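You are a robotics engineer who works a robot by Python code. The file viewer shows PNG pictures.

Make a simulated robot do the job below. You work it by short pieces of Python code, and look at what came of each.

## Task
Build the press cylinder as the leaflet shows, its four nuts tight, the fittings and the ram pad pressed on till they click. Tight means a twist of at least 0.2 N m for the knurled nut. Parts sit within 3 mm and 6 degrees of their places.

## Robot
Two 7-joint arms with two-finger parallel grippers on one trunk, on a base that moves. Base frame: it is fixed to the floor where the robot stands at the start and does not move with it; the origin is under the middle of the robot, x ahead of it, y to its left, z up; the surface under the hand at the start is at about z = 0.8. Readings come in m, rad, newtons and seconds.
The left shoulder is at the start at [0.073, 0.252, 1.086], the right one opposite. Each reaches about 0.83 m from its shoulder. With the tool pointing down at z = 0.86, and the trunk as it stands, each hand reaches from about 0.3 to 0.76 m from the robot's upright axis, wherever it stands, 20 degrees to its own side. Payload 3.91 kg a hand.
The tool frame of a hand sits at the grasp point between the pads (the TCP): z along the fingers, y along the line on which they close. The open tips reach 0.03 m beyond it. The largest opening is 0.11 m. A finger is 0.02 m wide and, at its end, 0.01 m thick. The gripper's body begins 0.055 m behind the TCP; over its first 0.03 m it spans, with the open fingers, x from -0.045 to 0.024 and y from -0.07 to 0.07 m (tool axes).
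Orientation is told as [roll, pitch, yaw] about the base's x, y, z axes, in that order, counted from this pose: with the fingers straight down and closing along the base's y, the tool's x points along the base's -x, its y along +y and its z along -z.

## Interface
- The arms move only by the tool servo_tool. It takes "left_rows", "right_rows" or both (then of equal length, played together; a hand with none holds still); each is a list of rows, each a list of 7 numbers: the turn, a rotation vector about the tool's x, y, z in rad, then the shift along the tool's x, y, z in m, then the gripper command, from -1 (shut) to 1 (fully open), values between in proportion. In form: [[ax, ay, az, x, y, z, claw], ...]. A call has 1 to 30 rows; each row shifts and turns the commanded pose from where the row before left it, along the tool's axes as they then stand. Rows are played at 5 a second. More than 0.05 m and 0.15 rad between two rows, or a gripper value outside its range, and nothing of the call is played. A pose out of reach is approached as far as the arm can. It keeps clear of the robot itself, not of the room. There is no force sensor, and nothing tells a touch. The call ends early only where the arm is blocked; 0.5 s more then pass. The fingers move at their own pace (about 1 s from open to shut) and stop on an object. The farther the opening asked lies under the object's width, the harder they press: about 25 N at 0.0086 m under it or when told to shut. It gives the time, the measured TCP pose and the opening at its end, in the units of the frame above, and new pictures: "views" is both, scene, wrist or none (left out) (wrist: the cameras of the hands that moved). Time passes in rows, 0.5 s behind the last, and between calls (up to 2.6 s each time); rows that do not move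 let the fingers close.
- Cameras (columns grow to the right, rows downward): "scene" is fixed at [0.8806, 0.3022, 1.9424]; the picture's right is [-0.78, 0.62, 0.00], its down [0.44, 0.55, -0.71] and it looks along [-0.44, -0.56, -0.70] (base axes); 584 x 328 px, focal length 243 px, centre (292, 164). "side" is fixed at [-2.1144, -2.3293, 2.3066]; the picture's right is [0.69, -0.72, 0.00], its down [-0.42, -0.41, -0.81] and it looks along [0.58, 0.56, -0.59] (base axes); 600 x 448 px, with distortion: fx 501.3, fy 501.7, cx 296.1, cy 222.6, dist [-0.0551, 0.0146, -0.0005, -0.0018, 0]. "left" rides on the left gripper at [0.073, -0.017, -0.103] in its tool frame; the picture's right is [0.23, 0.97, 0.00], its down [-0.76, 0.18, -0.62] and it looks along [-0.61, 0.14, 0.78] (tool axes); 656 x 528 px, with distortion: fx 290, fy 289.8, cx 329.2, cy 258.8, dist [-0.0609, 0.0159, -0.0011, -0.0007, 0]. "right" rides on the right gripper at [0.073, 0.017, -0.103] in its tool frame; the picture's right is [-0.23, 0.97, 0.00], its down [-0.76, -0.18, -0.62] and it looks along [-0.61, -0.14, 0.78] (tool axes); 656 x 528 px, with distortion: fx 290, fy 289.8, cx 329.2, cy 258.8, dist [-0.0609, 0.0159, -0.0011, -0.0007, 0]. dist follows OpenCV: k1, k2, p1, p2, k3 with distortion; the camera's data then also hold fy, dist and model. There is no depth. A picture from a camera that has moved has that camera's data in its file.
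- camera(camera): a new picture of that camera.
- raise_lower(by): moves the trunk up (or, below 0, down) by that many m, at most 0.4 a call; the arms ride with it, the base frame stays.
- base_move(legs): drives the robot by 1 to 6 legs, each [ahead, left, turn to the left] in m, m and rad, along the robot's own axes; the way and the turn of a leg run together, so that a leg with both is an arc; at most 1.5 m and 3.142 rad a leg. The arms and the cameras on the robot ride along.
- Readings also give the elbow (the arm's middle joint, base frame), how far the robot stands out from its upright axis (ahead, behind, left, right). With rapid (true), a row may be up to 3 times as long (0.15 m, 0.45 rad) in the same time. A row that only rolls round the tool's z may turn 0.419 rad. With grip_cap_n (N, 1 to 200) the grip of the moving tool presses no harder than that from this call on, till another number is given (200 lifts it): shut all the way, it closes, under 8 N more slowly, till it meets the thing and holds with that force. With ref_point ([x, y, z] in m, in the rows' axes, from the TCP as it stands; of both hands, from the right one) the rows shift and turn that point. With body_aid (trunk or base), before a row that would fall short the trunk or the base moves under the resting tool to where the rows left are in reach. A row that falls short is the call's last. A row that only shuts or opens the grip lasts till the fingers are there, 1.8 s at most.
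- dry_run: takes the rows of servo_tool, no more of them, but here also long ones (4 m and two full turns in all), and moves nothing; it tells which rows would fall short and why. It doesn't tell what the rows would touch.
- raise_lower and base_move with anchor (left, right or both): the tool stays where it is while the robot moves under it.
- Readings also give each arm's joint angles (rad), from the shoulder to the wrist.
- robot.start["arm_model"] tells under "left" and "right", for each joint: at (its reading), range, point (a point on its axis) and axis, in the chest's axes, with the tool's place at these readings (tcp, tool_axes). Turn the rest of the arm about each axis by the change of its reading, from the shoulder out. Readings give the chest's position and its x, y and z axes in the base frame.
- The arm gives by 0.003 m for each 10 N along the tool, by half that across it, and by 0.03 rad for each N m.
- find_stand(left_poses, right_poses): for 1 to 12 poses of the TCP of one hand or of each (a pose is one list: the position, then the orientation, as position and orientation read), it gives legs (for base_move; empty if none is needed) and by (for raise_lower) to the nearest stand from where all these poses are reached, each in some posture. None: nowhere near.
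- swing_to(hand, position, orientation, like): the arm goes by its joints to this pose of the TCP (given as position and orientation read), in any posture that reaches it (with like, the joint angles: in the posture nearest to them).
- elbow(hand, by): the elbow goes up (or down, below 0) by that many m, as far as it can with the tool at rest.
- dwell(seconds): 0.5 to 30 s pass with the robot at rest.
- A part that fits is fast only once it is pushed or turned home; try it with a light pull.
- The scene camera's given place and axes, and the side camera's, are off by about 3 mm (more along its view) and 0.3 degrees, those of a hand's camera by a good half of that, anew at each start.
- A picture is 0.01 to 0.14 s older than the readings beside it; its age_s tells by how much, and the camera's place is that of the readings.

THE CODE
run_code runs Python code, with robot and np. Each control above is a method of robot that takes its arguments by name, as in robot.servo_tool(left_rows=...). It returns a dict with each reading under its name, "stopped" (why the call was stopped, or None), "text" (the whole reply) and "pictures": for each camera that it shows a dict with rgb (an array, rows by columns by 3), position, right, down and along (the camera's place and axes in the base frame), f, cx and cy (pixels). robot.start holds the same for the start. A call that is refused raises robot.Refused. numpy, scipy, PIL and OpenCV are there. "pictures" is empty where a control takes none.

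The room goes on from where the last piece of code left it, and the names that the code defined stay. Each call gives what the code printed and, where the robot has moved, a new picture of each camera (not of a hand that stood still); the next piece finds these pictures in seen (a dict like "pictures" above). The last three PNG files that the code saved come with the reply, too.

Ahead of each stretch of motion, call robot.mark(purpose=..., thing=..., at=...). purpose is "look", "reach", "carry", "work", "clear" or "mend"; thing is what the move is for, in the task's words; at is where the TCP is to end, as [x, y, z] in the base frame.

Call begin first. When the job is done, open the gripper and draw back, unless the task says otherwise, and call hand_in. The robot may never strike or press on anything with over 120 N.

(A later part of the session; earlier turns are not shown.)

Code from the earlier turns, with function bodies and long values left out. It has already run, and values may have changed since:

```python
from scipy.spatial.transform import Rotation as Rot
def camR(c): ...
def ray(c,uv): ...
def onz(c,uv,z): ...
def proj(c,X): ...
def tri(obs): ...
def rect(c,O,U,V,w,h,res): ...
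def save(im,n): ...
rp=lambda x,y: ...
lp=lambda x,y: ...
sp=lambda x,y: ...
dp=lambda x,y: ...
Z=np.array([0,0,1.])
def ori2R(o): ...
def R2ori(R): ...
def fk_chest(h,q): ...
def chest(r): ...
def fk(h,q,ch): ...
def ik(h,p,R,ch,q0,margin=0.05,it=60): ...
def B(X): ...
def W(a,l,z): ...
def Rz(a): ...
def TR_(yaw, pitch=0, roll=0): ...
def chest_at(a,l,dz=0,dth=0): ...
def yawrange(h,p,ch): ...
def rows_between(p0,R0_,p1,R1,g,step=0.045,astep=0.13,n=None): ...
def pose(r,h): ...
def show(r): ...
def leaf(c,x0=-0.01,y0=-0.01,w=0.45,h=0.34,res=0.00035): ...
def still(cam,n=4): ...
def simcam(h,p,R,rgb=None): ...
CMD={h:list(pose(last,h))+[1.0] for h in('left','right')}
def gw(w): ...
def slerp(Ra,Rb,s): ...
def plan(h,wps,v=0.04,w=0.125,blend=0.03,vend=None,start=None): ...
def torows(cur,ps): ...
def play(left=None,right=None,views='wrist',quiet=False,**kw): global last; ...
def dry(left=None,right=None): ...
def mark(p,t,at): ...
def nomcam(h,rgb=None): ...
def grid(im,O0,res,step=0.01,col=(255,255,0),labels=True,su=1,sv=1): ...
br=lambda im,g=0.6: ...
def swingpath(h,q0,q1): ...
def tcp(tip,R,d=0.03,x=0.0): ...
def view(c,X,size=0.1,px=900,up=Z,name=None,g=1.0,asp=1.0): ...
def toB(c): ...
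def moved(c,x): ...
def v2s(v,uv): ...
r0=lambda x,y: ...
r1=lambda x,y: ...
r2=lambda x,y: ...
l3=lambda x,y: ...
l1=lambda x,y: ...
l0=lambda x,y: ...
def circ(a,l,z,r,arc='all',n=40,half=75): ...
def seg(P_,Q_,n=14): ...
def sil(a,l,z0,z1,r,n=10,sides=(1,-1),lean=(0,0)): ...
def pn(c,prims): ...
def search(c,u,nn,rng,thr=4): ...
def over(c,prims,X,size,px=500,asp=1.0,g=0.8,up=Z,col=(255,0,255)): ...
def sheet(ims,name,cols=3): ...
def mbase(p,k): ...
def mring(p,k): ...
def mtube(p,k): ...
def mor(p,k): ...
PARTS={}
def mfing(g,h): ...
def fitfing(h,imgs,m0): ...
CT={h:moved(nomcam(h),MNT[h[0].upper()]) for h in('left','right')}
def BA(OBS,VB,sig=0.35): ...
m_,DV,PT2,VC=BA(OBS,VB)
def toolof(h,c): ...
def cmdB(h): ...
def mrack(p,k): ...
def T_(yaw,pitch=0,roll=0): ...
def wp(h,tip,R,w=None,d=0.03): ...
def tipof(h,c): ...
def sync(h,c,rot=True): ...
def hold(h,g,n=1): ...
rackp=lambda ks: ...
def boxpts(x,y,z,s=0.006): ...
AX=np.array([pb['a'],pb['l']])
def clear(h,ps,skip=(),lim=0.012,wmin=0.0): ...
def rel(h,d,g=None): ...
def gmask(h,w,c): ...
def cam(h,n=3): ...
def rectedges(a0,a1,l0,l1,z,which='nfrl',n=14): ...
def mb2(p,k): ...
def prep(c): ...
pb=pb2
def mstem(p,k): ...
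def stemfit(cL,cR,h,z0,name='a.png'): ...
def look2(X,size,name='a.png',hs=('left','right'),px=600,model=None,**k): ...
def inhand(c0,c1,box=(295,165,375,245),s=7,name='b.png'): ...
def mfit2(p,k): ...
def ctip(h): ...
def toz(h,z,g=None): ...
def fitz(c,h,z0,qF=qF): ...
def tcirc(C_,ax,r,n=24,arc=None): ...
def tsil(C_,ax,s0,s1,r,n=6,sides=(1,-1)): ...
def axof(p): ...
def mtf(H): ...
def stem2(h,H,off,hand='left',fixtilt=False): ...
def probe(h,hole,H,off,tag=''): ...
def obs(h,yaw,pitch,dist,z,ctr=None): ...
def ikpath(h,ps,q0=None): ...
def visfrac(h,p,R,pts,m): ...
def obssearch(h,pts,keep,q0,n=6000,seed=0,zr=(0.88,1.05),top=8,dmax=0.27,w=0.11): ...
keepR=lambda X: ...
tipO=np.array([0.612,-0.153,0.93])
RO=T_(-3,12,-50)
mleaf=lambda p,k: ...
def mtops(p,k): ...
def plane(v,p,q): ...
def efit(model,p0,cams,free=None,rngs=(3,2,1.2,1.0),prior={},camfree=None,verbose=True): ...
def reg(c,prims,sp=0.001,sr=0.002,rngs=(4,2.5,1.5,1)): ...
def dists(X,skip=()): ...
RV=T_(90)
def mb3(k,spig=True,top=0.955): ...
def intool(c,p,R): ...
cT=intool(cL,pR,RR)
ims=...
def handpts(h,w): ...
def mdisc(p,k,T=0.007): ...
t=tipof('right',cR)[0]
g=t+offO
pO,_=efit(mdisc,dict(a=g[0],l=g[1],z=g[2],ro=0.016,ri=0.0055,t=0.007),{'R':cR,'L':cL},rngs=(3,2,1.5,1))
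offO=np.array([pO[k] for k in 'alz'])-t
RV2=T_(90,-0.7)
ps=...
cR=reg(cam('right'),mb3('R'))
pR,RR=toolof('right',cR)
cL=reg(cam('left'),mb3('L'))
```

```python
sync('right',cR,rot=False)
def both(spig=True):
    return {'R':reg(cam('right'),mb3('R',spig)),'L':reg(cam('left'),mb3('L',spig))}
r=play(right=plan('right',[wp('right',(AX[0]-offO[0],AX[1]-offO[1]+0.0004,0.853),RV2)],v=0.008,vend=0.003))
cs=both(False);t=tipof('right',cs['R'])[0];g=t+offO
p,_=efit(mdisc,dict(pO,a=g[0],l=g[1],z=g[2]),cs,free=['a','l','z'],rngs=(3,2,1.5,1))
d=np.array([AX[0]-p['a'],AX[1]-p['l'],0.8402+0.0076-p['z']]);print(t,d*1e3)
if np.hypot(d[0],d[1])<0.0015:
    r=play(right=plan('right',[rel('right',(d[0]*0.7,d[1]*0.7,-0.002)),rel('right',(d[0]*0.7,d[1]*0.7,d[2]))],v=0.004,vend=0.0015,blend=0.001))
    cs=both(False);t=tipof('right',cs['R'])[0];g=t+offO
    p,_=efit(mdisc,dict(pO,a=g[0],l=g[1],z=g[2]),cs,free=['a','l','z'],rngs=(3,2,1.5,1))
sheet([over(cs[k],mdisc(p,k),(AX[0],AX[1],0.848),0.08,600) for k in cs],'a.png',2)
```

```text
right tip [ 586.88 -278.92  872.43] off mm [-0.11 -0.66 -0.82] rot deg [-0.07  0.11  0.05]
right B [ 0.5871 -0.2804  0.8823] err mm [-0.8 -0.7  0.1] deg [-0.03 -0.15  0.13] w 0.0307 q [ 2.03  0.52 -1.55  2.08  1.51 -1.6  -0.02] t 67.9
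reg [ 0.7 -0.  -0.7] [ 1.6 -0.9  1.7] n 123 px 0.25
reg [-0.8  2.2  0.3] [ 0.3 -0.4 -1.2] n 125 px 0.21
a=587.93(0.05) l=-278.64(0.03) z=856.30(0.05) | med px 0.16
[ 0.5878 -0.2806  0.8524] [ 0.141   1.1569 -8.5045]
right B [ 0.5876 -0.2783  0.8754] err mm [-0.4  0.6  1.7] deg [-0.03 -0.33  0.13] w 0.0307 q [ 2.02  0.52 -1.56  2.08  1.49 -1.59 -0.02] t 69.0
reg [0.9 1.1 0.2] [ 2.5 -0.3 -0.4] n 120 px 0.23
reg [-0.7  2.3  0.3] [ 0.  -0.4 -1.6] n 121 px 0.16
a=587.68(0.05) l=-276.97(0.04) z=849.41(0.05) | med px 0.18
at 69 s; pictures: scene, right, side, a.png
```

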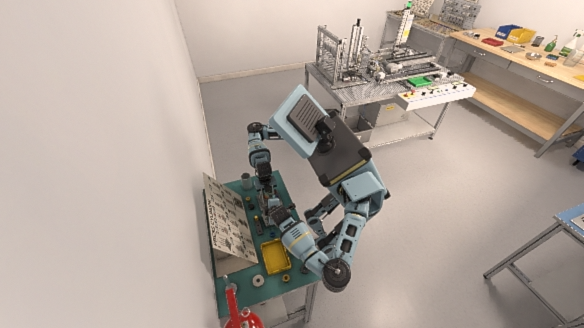

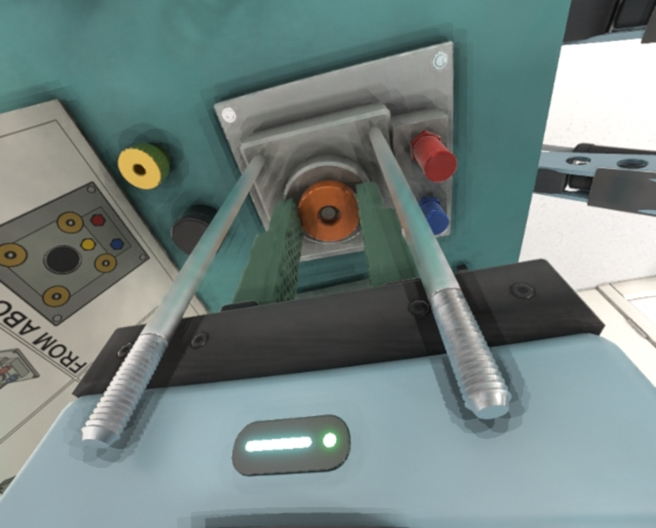

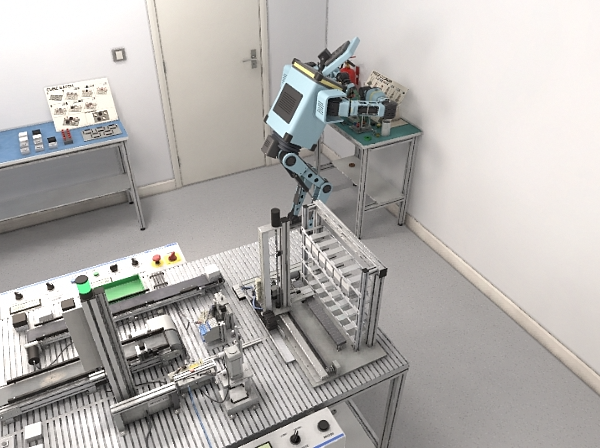

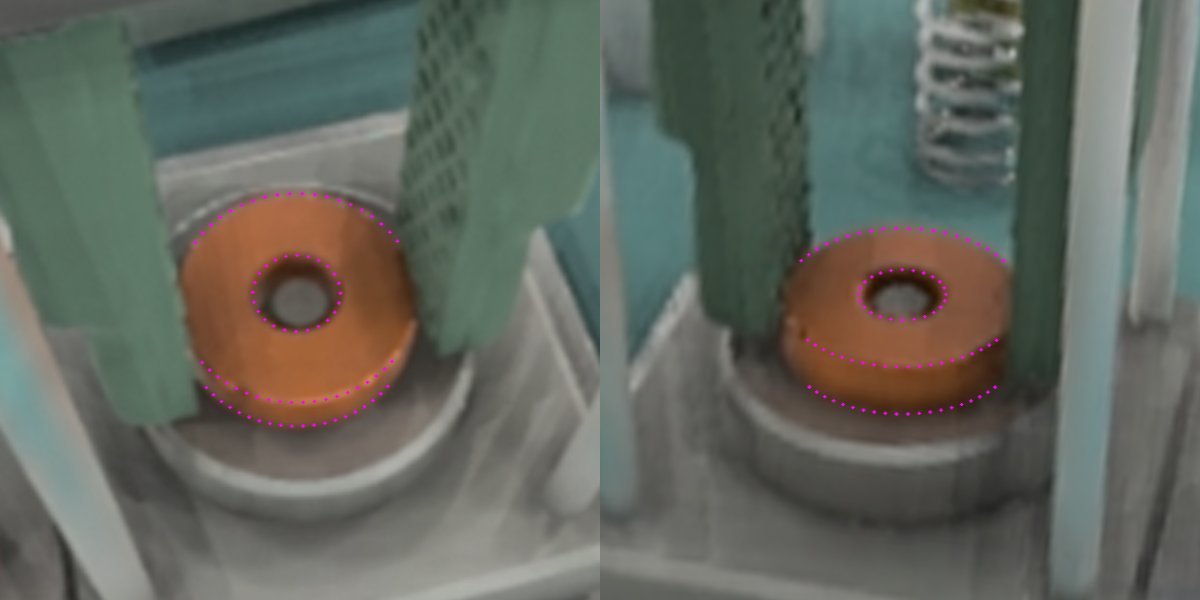

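```python
def both_dry(**k):
    ok=all(clear(h,ps,skip=k.get('skip',()),wmin=k.get('wmin',{}).get(h,0))>k.get('lim',0.002) for h,ps in k.items() if h in('left','right'))
    rr=dry(left=k.get('left'),right=k.get('right'));return ok and 'every row is in reach' in rr
sync('right',cs['R'],rot=False)
mark('clear','the orange bumper',CMD['right'][0]+Z*0.14)
play(right=hold('right',gw(0.041)),views='none',quiet=True)
orr=PARTS['oring'];RL=T_(0)
tipRO,RRO=np.array([0.58,-0.39,0.955]),T_(90,48)
psR=plan('right',[rel('right',(0,0,0.145)),wp('right',(0.583,-0.345,0.99),T_(90,18),0.06),wp('right',tipRO,RRO,0.11)],v=0.035,vend=0.012,blend=0.012)
psL=plan('left',[wp('left',(0.56,-0.06,0.92),T_(0,3,-20),0.09),wp('left',(orr['a'],orr['l'],0.875),RL,0.078),wp('left',(orr['a'],orr['l'],0.835),RL,0.078)],v=0.035,vend=0.008,blend=0.03)
print(ikpath('right',psR),ikpath('left',psL))
if both_dry(left=psL,right=psR,skip=('spigot','base'),lim=0.001):
    mark('reach','the O-ring',psL[-1][0]);r=play(left=psL,right=psR)
    cR=reg(cam('right'),mb3('R'));sync('right',cR,rot=False);cL=cam('left')
    p,_=efit(mdisc,dict(pO,a=AX[0],l=AX[1],z=0.848),{'R':cR},free=['a','l'],rngs=(3,2,1.5,1))
    sheet([over(cR,mdisc(p,0),(AX[0],AX[1],0.85),0.12,600),over(cL,mor(orr,0),(orr['a'],orr['l'],0.805),0.1,600)],'a.png',2)
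```

```text
right tip [ 587.46 -279.15  845.79] off mm [ 0.49 -0.1  -2.11] rot deg [-0.02  0.26  0.08]
(array([ 1.74,  1.32, -1.12,  2.18,  2.15, -1.1 , -0.85]), np.float64(0.0)) (array([ 2.23,  0.9 , -1.83,  2.41, -1.63,  1.41, -1.63]), np.float64(0.0089))
near: {}
near: {'body-rod11': 3.4, 'body-rod1-1': 2.5, 'body-rod-11': 3.3, 'body-rod-1-1': 2.4}
dry 13 every row is in reach
left B [0.5213 0.0052 0.8648] err mm [0.  0.2 0.3] deg [-0.29 -0.11 -0.08] w 0.0786 q [ 2.07  0.94 -1.67  2.45 -1.69  1.5  -1.62] t 72.7
right B [ 0.5801 -0.4141  0.9722] err mm [-0.4 -1.7 -0.8] deg [ 0.09 -0.08  0.01] w 0.1099 q [ 1.71  1.32 -1.09  2.18  2.14 -1.1  -0.86] t 72.7
reg [-0.2  0.1  0. ] [-0.2  1.7 -0.8] n 219 px 0.24
right tip [ 580.7  -392.05  953.46] off mm [-0.21  1.95 -0.58] rot deg [-0.05 -0.01  0.13]
a=588.20(0.11) l=-274.32(0.10) | med px 0.20
at 73 s; pictures: scene, right, left, side, a.png
```

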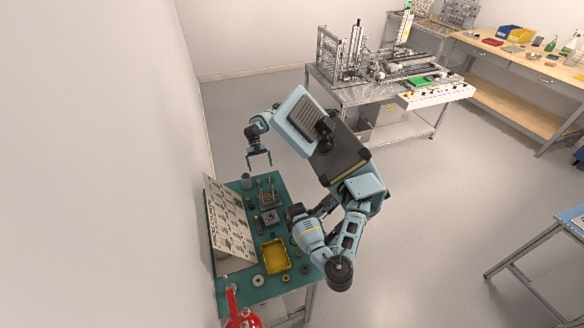

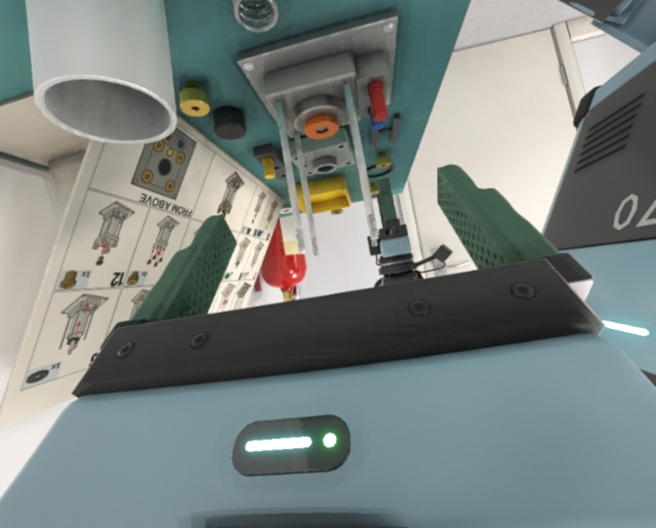

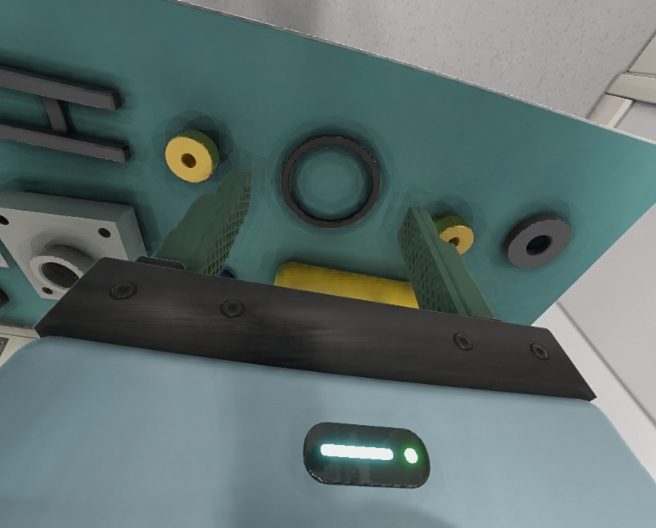

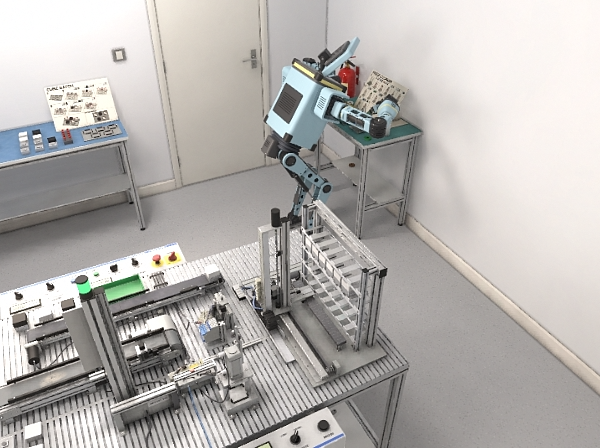

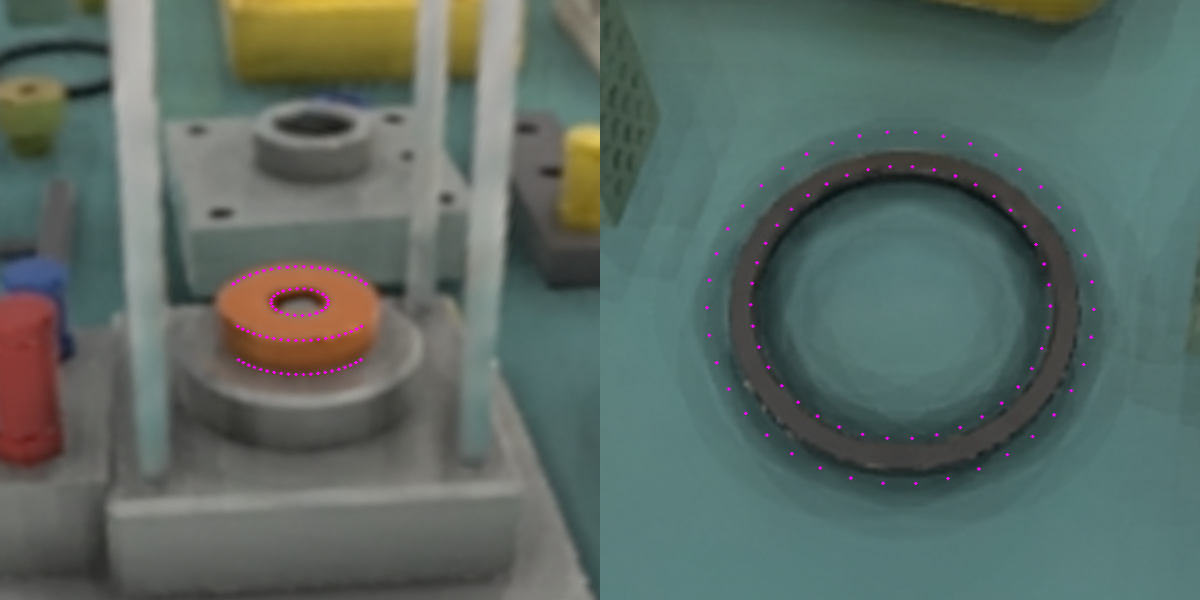

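```python
def mor2(p,k):
    a,l,z=p['a'],p['l'],p['z']
    return [circ(a,l,z,p['ro'],'far',half=85),circ(a,l,z,p['ri'],'near',half=80),circ(a,l,z,p['ri'],'far',half=70),circ(a,l,z-p['t'],p['ro'],'near',half=60),circ(a,l,z-p['t'],p['ri'],'far',half=50)]
p,_=efit(mor2,dict(a=0.5205,l=0.005,z=0.8035,ro=0.029,ri=0.0253,t=0.004),{'c':cL},free=['a','l','ro','ri','t'],rngs=(2.5,2,1.2,1));pOR=p
p2,_=efit(mdisc,dict(pO,a=AX[0],l=AX[1],z=0.8494),{'R':cR},free=['a','l','t'],rngs=(3,2,1.5,1))
sheet([over(cL,mor2(p,0),(orr['a'],orr['l'],0.805),0.075,750,g=0.6),over(cR,[],(0.50,0.005,0.91),0.25,750)],'a.png',2)
print(tipof('left',cL)[0])
```

```text
a=520.99(0.08) l=4.48(0.06) ro=29.00(0.08) ri=24.37(0.06) t=0.02(0.15) | med px 0.07
a=587.91(0.11) l=-276.55(0.11) t=7.80(0.11) | med px 0.15
[0.5194 0.0035 0.8352]
at 73 s; pictures: a.png
```

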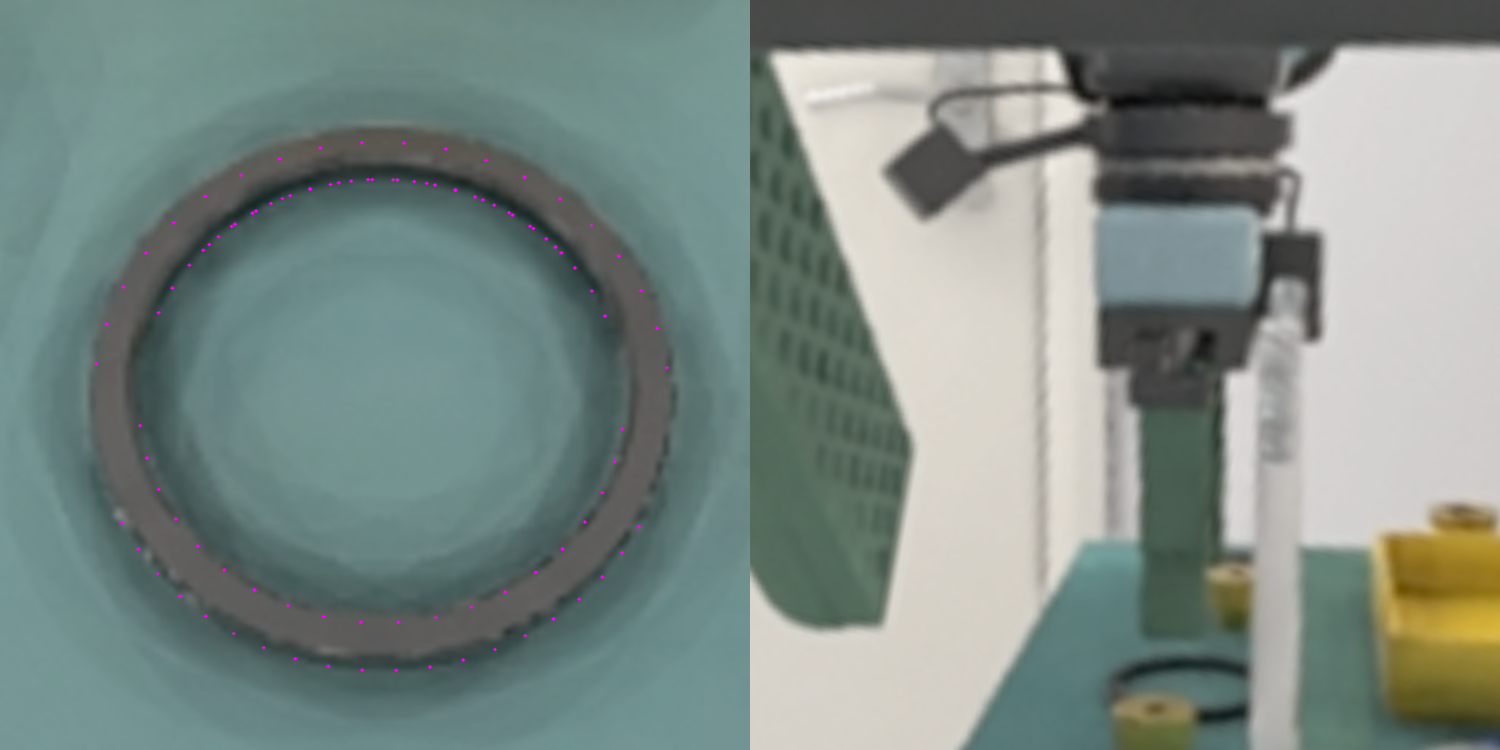

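```python
p,_=efit(mor2,dict(a=0.5228,l=0.0046,z=0.8035,ro=0.0291,ri=0.0252,t=0.004),{'c':cL},free=['a','l','ro','ri'],rngs=(1.2,1,1));pOR=p
im0=over(cL,mor2(p,0),(orr['a'],orr['l'],0.805),0.075,600,g=0.6)
sync('left',cL,rot=False)
ps=plan('left',[wp('left',(p['a'],p['l'],0.815),RL,0.072),wp('left',(p['a'],p['l'],0.8005),RL,0.07)],v=0.015,vend=0.002,blend=0.008)
ps+=[[ps[-1][0],ps[-1][1],-1.0]]
clear('left',ps[:-1]);r=play(left=ps)
c=cam('left');t=tipof('left',c)[0]
p,_=efit(mor2,pOR,{'c':c},free=['a','l'],rngs=(3,2,1.2,1));print(t,np.array([p[k] for k in 'alz'])-t)
sheet([im0,over(c,mor2(p,0),(orr['a'],orr['l'],0.805),0.09,600,g=0.6)],'a.png',2)
```

```text
a=522.52(0.05) l=4.78(0.05) ro=29.49(0.05) ri=25.02(0.05) | med px 0.11
left tip [519.37   3.45 835.22] off mm [ 1.88  1.55 -0.69] rot deg [0.27 0.15 0.  ]
near: {'fing-table': 1.0}
left B [0.5239 0.0041 0.83  ] err mm [-0.4 -2.2  0.2] deg [ 0.06 -0.23 -0.14] w 0.0582 q [ 2.04  0.92 -1.75  2.42 -1.78  1.44 -1.62] t 75.2
a=523.18(0.05) l=3.41(0.06) | med px 0.14
[0.5239 0.0036 0.8003] [-0.0007 -0.0002  0.0032]
at 75 s; pictures: scene, left, side, a.png
```

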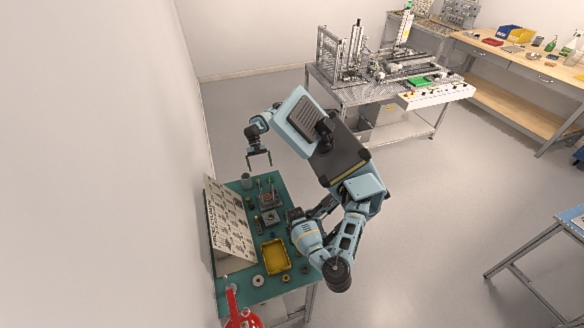

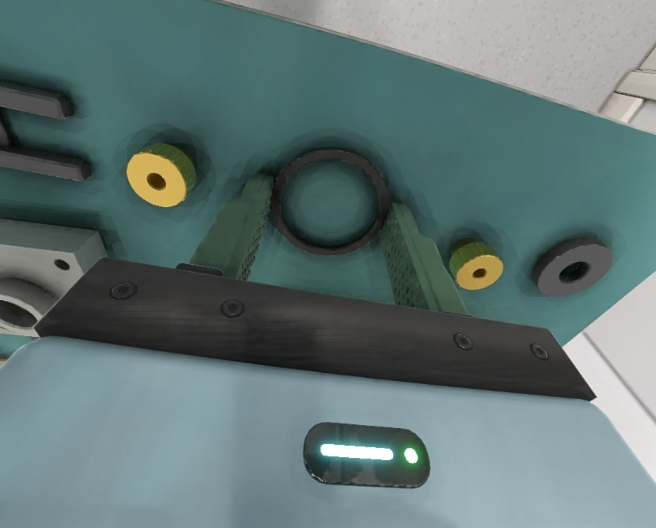

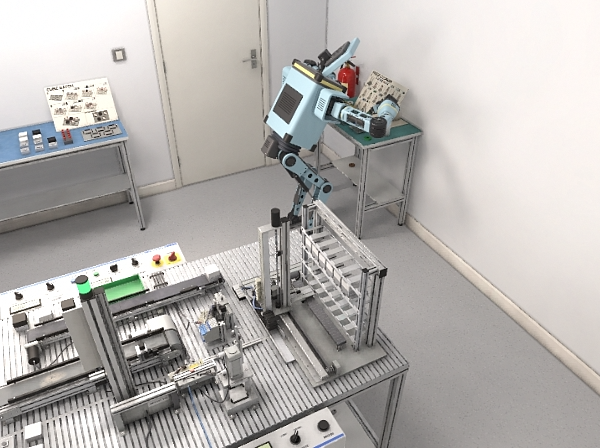

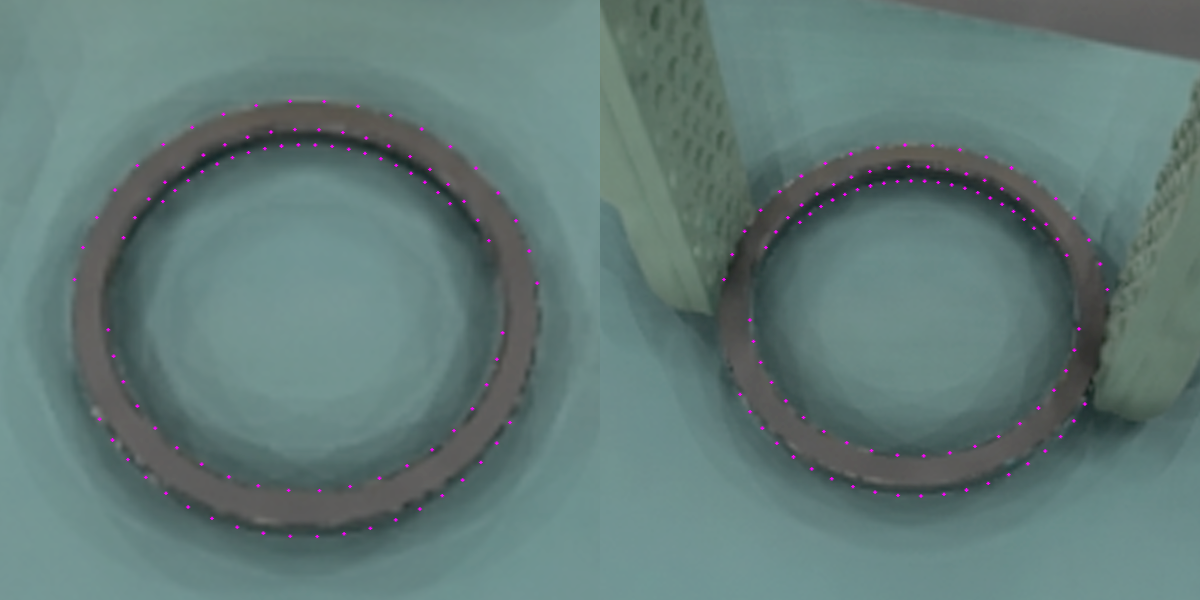

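```python
offQ=np.array([-0.0007,0,0.0032])
ps=plan('left',[rel('left',(0,0,0.05)),wp('left',(0.565,-0.15,0.99),RL),wp('left',(AX[0]+0.0007,AX[1],0.995),RL),wp('left',(AX[0]+0.0007,AX[1],0.888),RL)],v=0.04,vend=0.006,blend=0.018)
if both_dry(left=ps,wmin={'left':0.058},lim=0.0005):
    mark('carry','the O-ring',ps[-1][0]);r=play(left=ps)
    cs=both();t,R=tipof('left',cs['L']);g=t+offQ
    def mor3(p,k):
        a,l,z=p['a'],p['l'],p['z']
        if k=='L': return mor2(p,k)
        return [circ(a,l,z,p['ro'],'far',half=70),circ(a,l,z-p['t'],p['ro'],'near',half=75),circ(a,l,z,p['ri'],'near',half=55),circ(a,l,z-p['t'],p['ri'],'far',half=50)]
    p,_=efit(mor3,dict(pOR,a=g[0],l=g[1],z=g[2]),cs,free=['a','l','z','ri','ro','t'],rngs=(2.5,1.5,1.2,1),prior=dict(t=0.0003,ri=0.0003,ro=0.0003));pOR=p
    offQ=np.array([p[k] for k in 'alz'])-t;print(t,offQ,np.degrees(Rot.from_matrix(R@RL.T).as_rotvec()))
    sheet([over(cs[k],mor3(p,k),(AX[0],AX[1],0.88),0.13,650) for k in cs],'a.png',2)
```

```text
near: {'fing-table': 6.7, 'body-rod11': 7.4, 'body-rod1-1': 7.4, 'body-rod-11': 7.9, 'body-rod-1-1': 7.9}
dry 16 every row is in reach
left B [ 0.5901 -0.2801  0.9154] err mm [-0.6 -4.2 -1.9] deg [-0.   -0.46 -0.19] w 0.0582 q [ 2.22  0.   -1.62  1.66 -1.47  1.51 -1.49] t 78.8
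reg [ 0.   0.1 -0.2] [-0.   1.2  0.7] n 234 px 0.25
reg [-0.1  1.2  0.3] [-0.9  0.5 -0.1] n 219 px 0.20
a=589.33(0.04) l=-277.87(0.05) z=890.31(0.09) ri=24.97(0.04) ro=29.30(0.05) t=3.64(0.11) | med px 0.14
[ 0.5901 -0.2778  0.8869] [-0.0008 -0.      0.0034] [-0.1396 -0.3824 -0.0803]
at 79 s; pictures: scene, left, side, a.png
```

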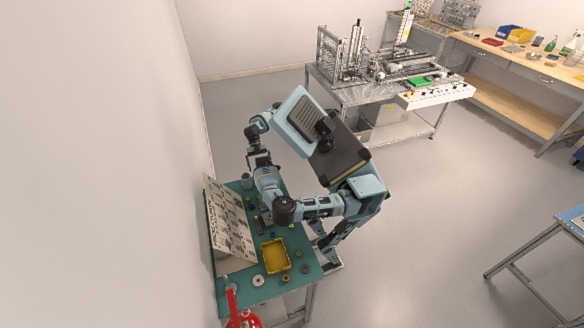

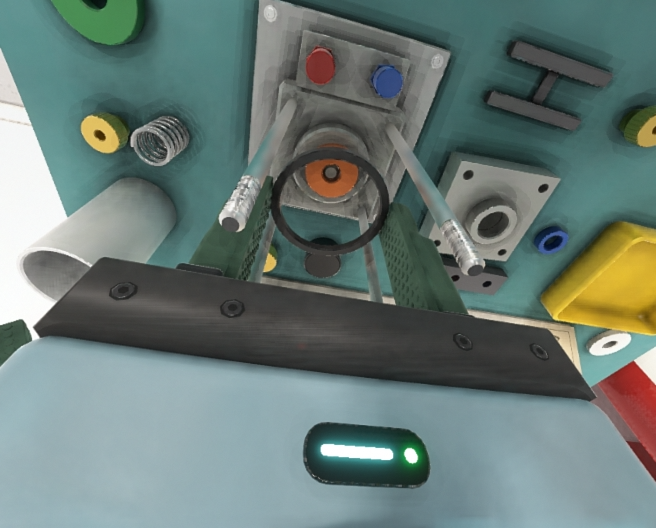

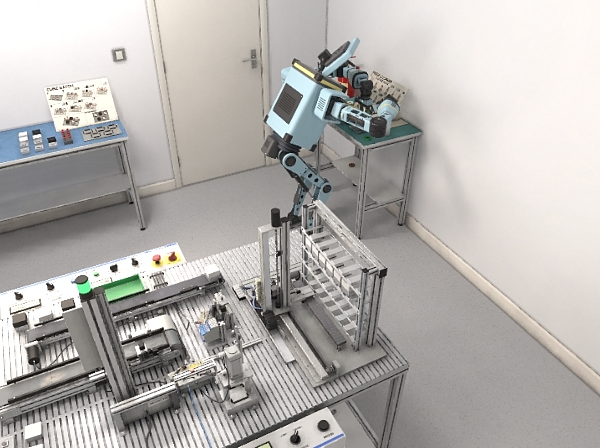

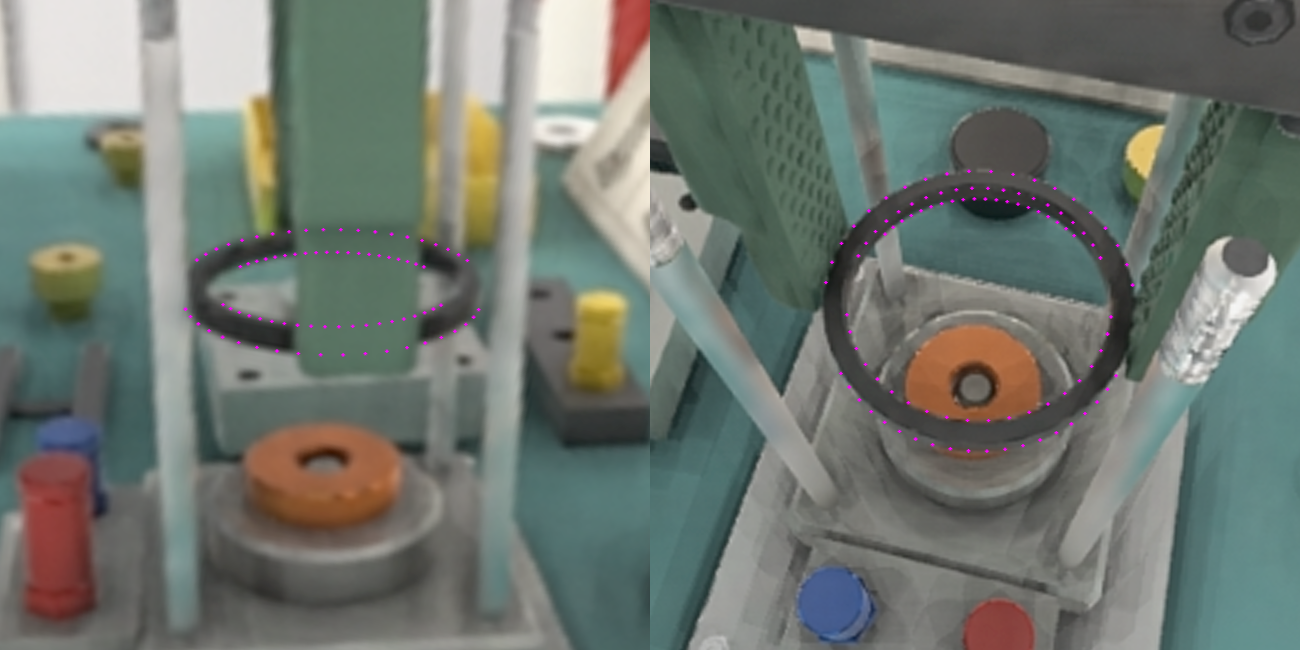

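```python
d=np.array([AX[0]-p['a'],AX[1]-p['l'],0])
ps=plan('left',[rel('left',d+[0,0,-0.005]),rel('left',d+[0,0,-0.041])],v=0.01,vend=0.002,blend=0.004)
r=play(left=ps)
def ringpos():
    cs=both(False);t,R=tipof('left',cs['L']);g=t+offQ
    p,_=efit(mor3,dict(pOR,a=g[0],l=g[1],z=g[2]),cs,free=['a','l','z'],rngs=(2,1.5,1.2,1))
    print('tip',t,'via tip',(g[:2]-AX)*1e3,'via fit',(np.array([p['a'],p['l']])-AX)*1e3)
    sheet([over(cs[k],mor3(p,k),(AX[0],AX[1],0.842),0.09,650) for k in cs],'a.png',2);return cs,p,t
cs,p,t=ringpos()
```

```text
left B [ 0.589  -0.2772  0.8756] err mm [-0.4 -1.7 -0.7] deg [-0.   -0.46 -0.19] w 0.0582 q [ 2.18  0.   -1.7   1.66 -1.52  1.44 -1.48] t 80.6
reg [ 0.2  0.3 -0.3] [-1.   0.5  1.7] n 184 px 0.30
reg [-0.3  0.9  1.1] [-0.5 -1.2 -1.5] n 138 px 0.20
a=588.30(0.05) l=-276.47(0.05) z=849.85(0.08) | med px 0.16
tip [ 0.589  -0.2763  0.8465] via tip [0.1708 1.17  ] via fit [0.2273 1.0138]
at 81 s; pictures: scene, left, side, a.png
```

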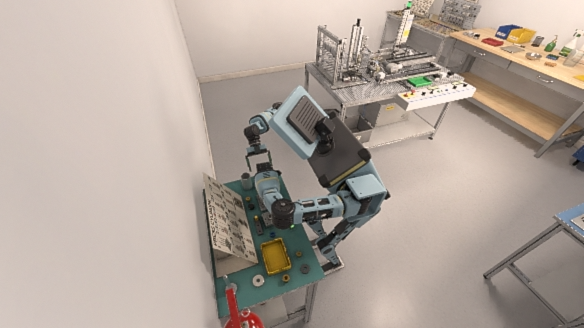

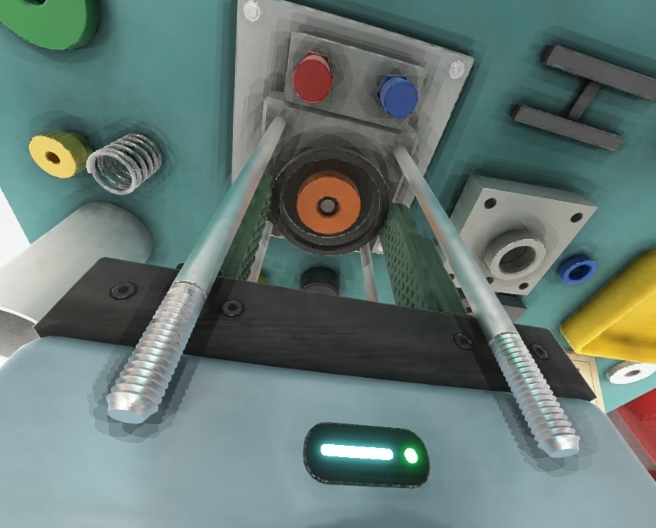

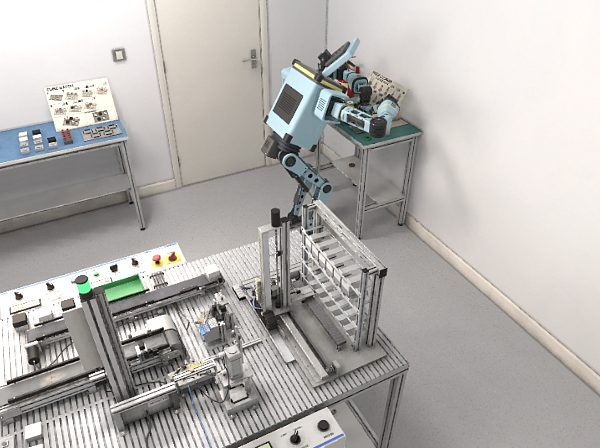

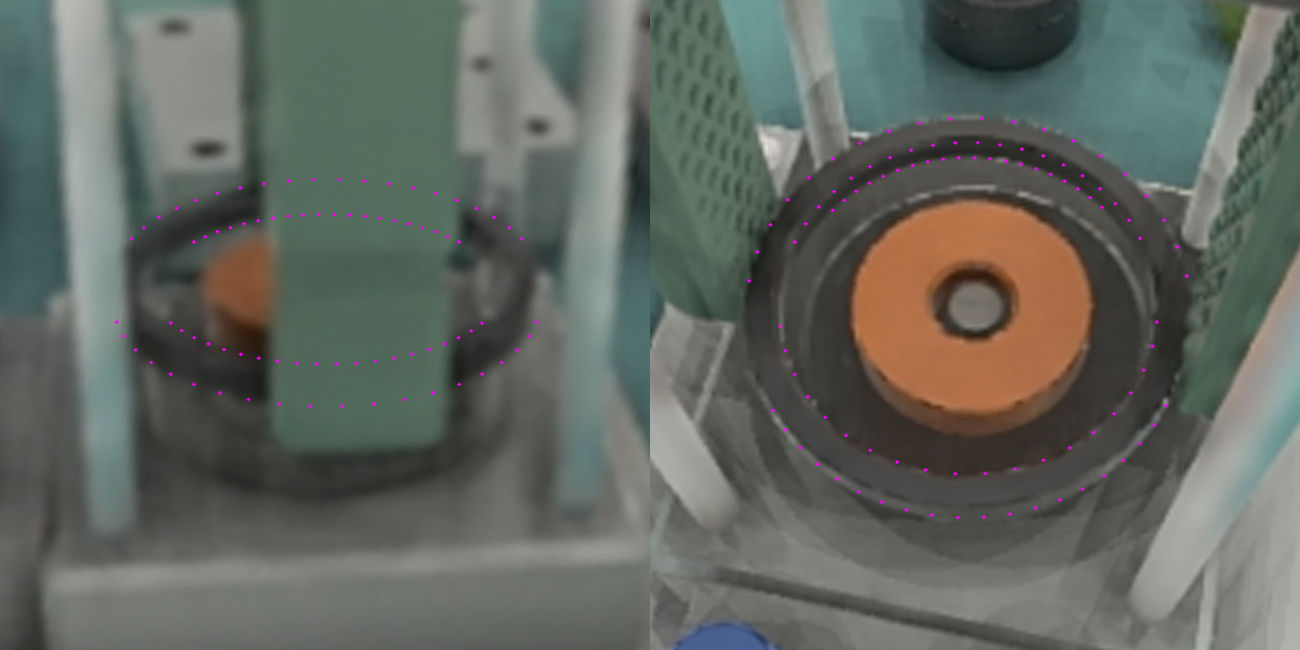

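```python
sync('left',cs['L'],rot=False)
ps=plan('left',[rel('left',(-0.0002,-0.0009,-0.002)),rel('left',(-0.0002,-0.0009,-0.0085))],v=0.003,vend=0.0015,blend=0.001)
r=play(left=ps);cs,p,t=ringpos();print(ctip('left'))
```

```text
left tip [ 589.02 -276.26  846.52] off mm [ 0.36  0.71 -0.21] rot deg [0.12 0.47 0.12]
left B [ 0.5888 -0.2785  0.8671] err mm [-0.4 -2.1 -0.7] deg [-0.   -0.46 -0.19] w 0.0582 q [ 2.16 -0.01 -1.71  1.66 -1.53  1.43 -1.48] t 82.0
reg [-0.  0. -0.] [-1.1 -0.6  1.5] n 183 px 0.29
reg [-1.   1.6  1.4] [-1.3 -1.9 -2.2] n 129 px 0.19
a=588.19(0.06) l=-278.41(0.05) z=840.63(0.10) | med px 0.17
tip [ 0.589  -0.2783  0.8375] via tip [ 0.1143 -0.8749] via fit [ 0.1189 -0.9261]
[ 0.5888 -0.2772  0.838 ]
at 82 s; pictures: scene, left, side, a.png
```

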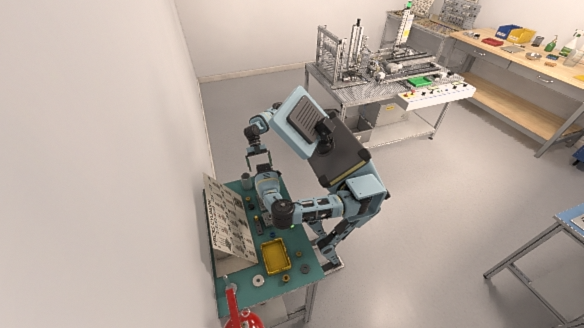

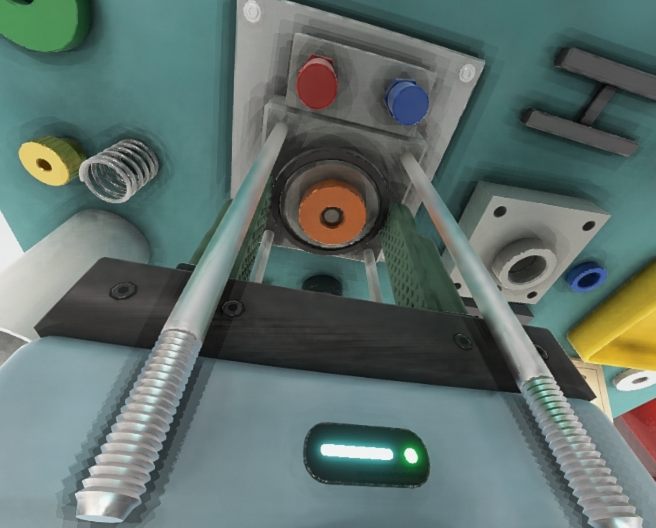

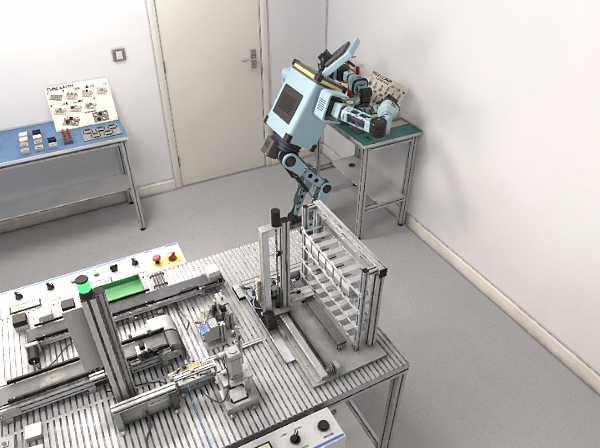

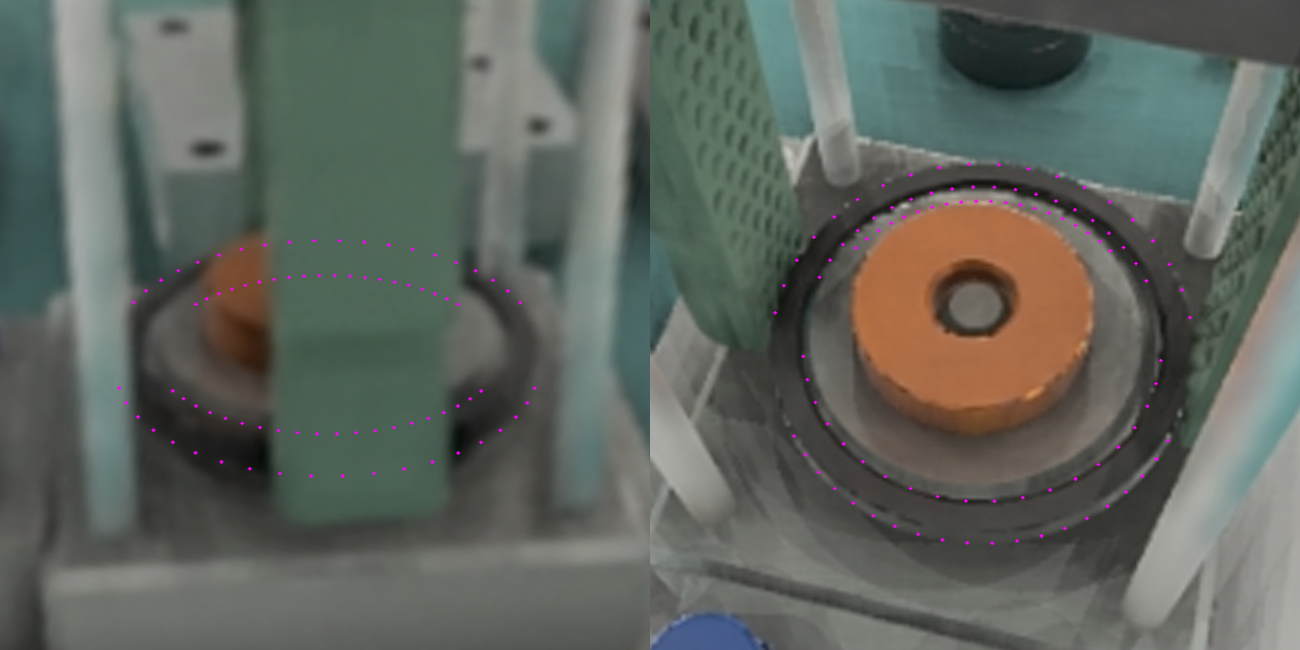

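```python
ps=plan('left',[rel('left',(0,0.0004,-0.0068))],v=0.004,vend=0.002)
ps+=[[ps[-1][0],ps[-1][1],gw(0.068)]]
r=play(left=ps,views='none')
tb=PARTS['tube']
psL=plan('left',[rel('left',(0,0,0.155)),wp('left',(0.595,-0.2,0.99),T_(0,4,-12),0.08),wp('left',tipO,RO,0.11)],v=0.035,vend=0.012,blend=0.012)
psR=plan('right',[wp('right',(0.64,-0.43,0.955),T_(90,15),0.09),wp('right',(tb['a'],tb['l'],0.935),RV,0.074),wp('right',(tb['a'],tb['l'],0.90),RV,0.074)],v=0.03,vend=0.008,blend=0.02)
if both_dry(left=psL,right=psR,skip=('spigot','base'),lim=0.001):
    mark('reach','the tube',psR[-1][0]);r=play(left=psL,right=psR)
    cL=reg(cam('left'),mb3('L'));sync('left',cL,rot=False);cR=cam('right')
    p,_=efit(mtube,dict(tb,z0=0.7995),{'R':cR},free=['a','l','z'],rngs=(6,4,2,1));print(tipof('right',cR)[0])
    sheet([over(cL,[circ(AX[0],AX[1],0.833,0.0294),circ(AX[0],AX[1],0.8494,0.016)],(AX[0],AX[1],0.84),0.1,650),over(cR,mtube(p,0),(tb['a'],tb['l'],0.86),0.13,650)],'a.png',2)
```

```text
left B [ 0.5892 -0.2782  0.8608] err mm [ 0.  -2.1 -0.2] deg [-0.06 -0.23 -0.08] w 0.068 q [ 2.15 -0.   -1.72  1.66 -1.54  1.42 -1.48] t 83.4
near: {'body-rod11': 2.3, 'body-rod1-1': 2.4, 'body-rod-11': 3.8, 'body-rod-1-1': 3.9, 'wrist-rod11': 4.8, 'wrist-rod1-1': 6.0, 'wrist-rod-11': 5.7, 'wrist-rod-1-1': 6.6}
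near: {'fing-tube': 12.0}
dry 15 every row is in reach
left B [ 0.6091 -0.1304  0.9472] err mm [-0.4 -1.3 -1.5] deg [ 0.01 -0.61 -0.05] w 0.1081 q [ 1.82  0.9  -1.31  2.22 -1.53  0.82 -2.06] t 86.9
right B [ 0.6752 -0.4207  0.9292] err mm [ 1.8  1.4 -0.2] deg [ 0.13 -0.1  -0.16] w 0.0749 q [ 2.04  0.82 -1.38  1.88  1.57 -1.72 -0.52] t 86.9
reg [-0.6  2.4  1.7] [-0.  -1.2 -1.4] n 192 px 0.19
left tip [ 611.57 -151.06  929.56] off mm [ 0.79 -1.22  0.24] rot deg [ 0.03  0.48 -0.03]
a=671.74(0.03) l=-423.71(0.04) z=892.43(0.12) | med px 0.19
[ 0.6732 -0.4195  0.9008]
at 87 s; pictures: scene, right, left, side, a.png
```

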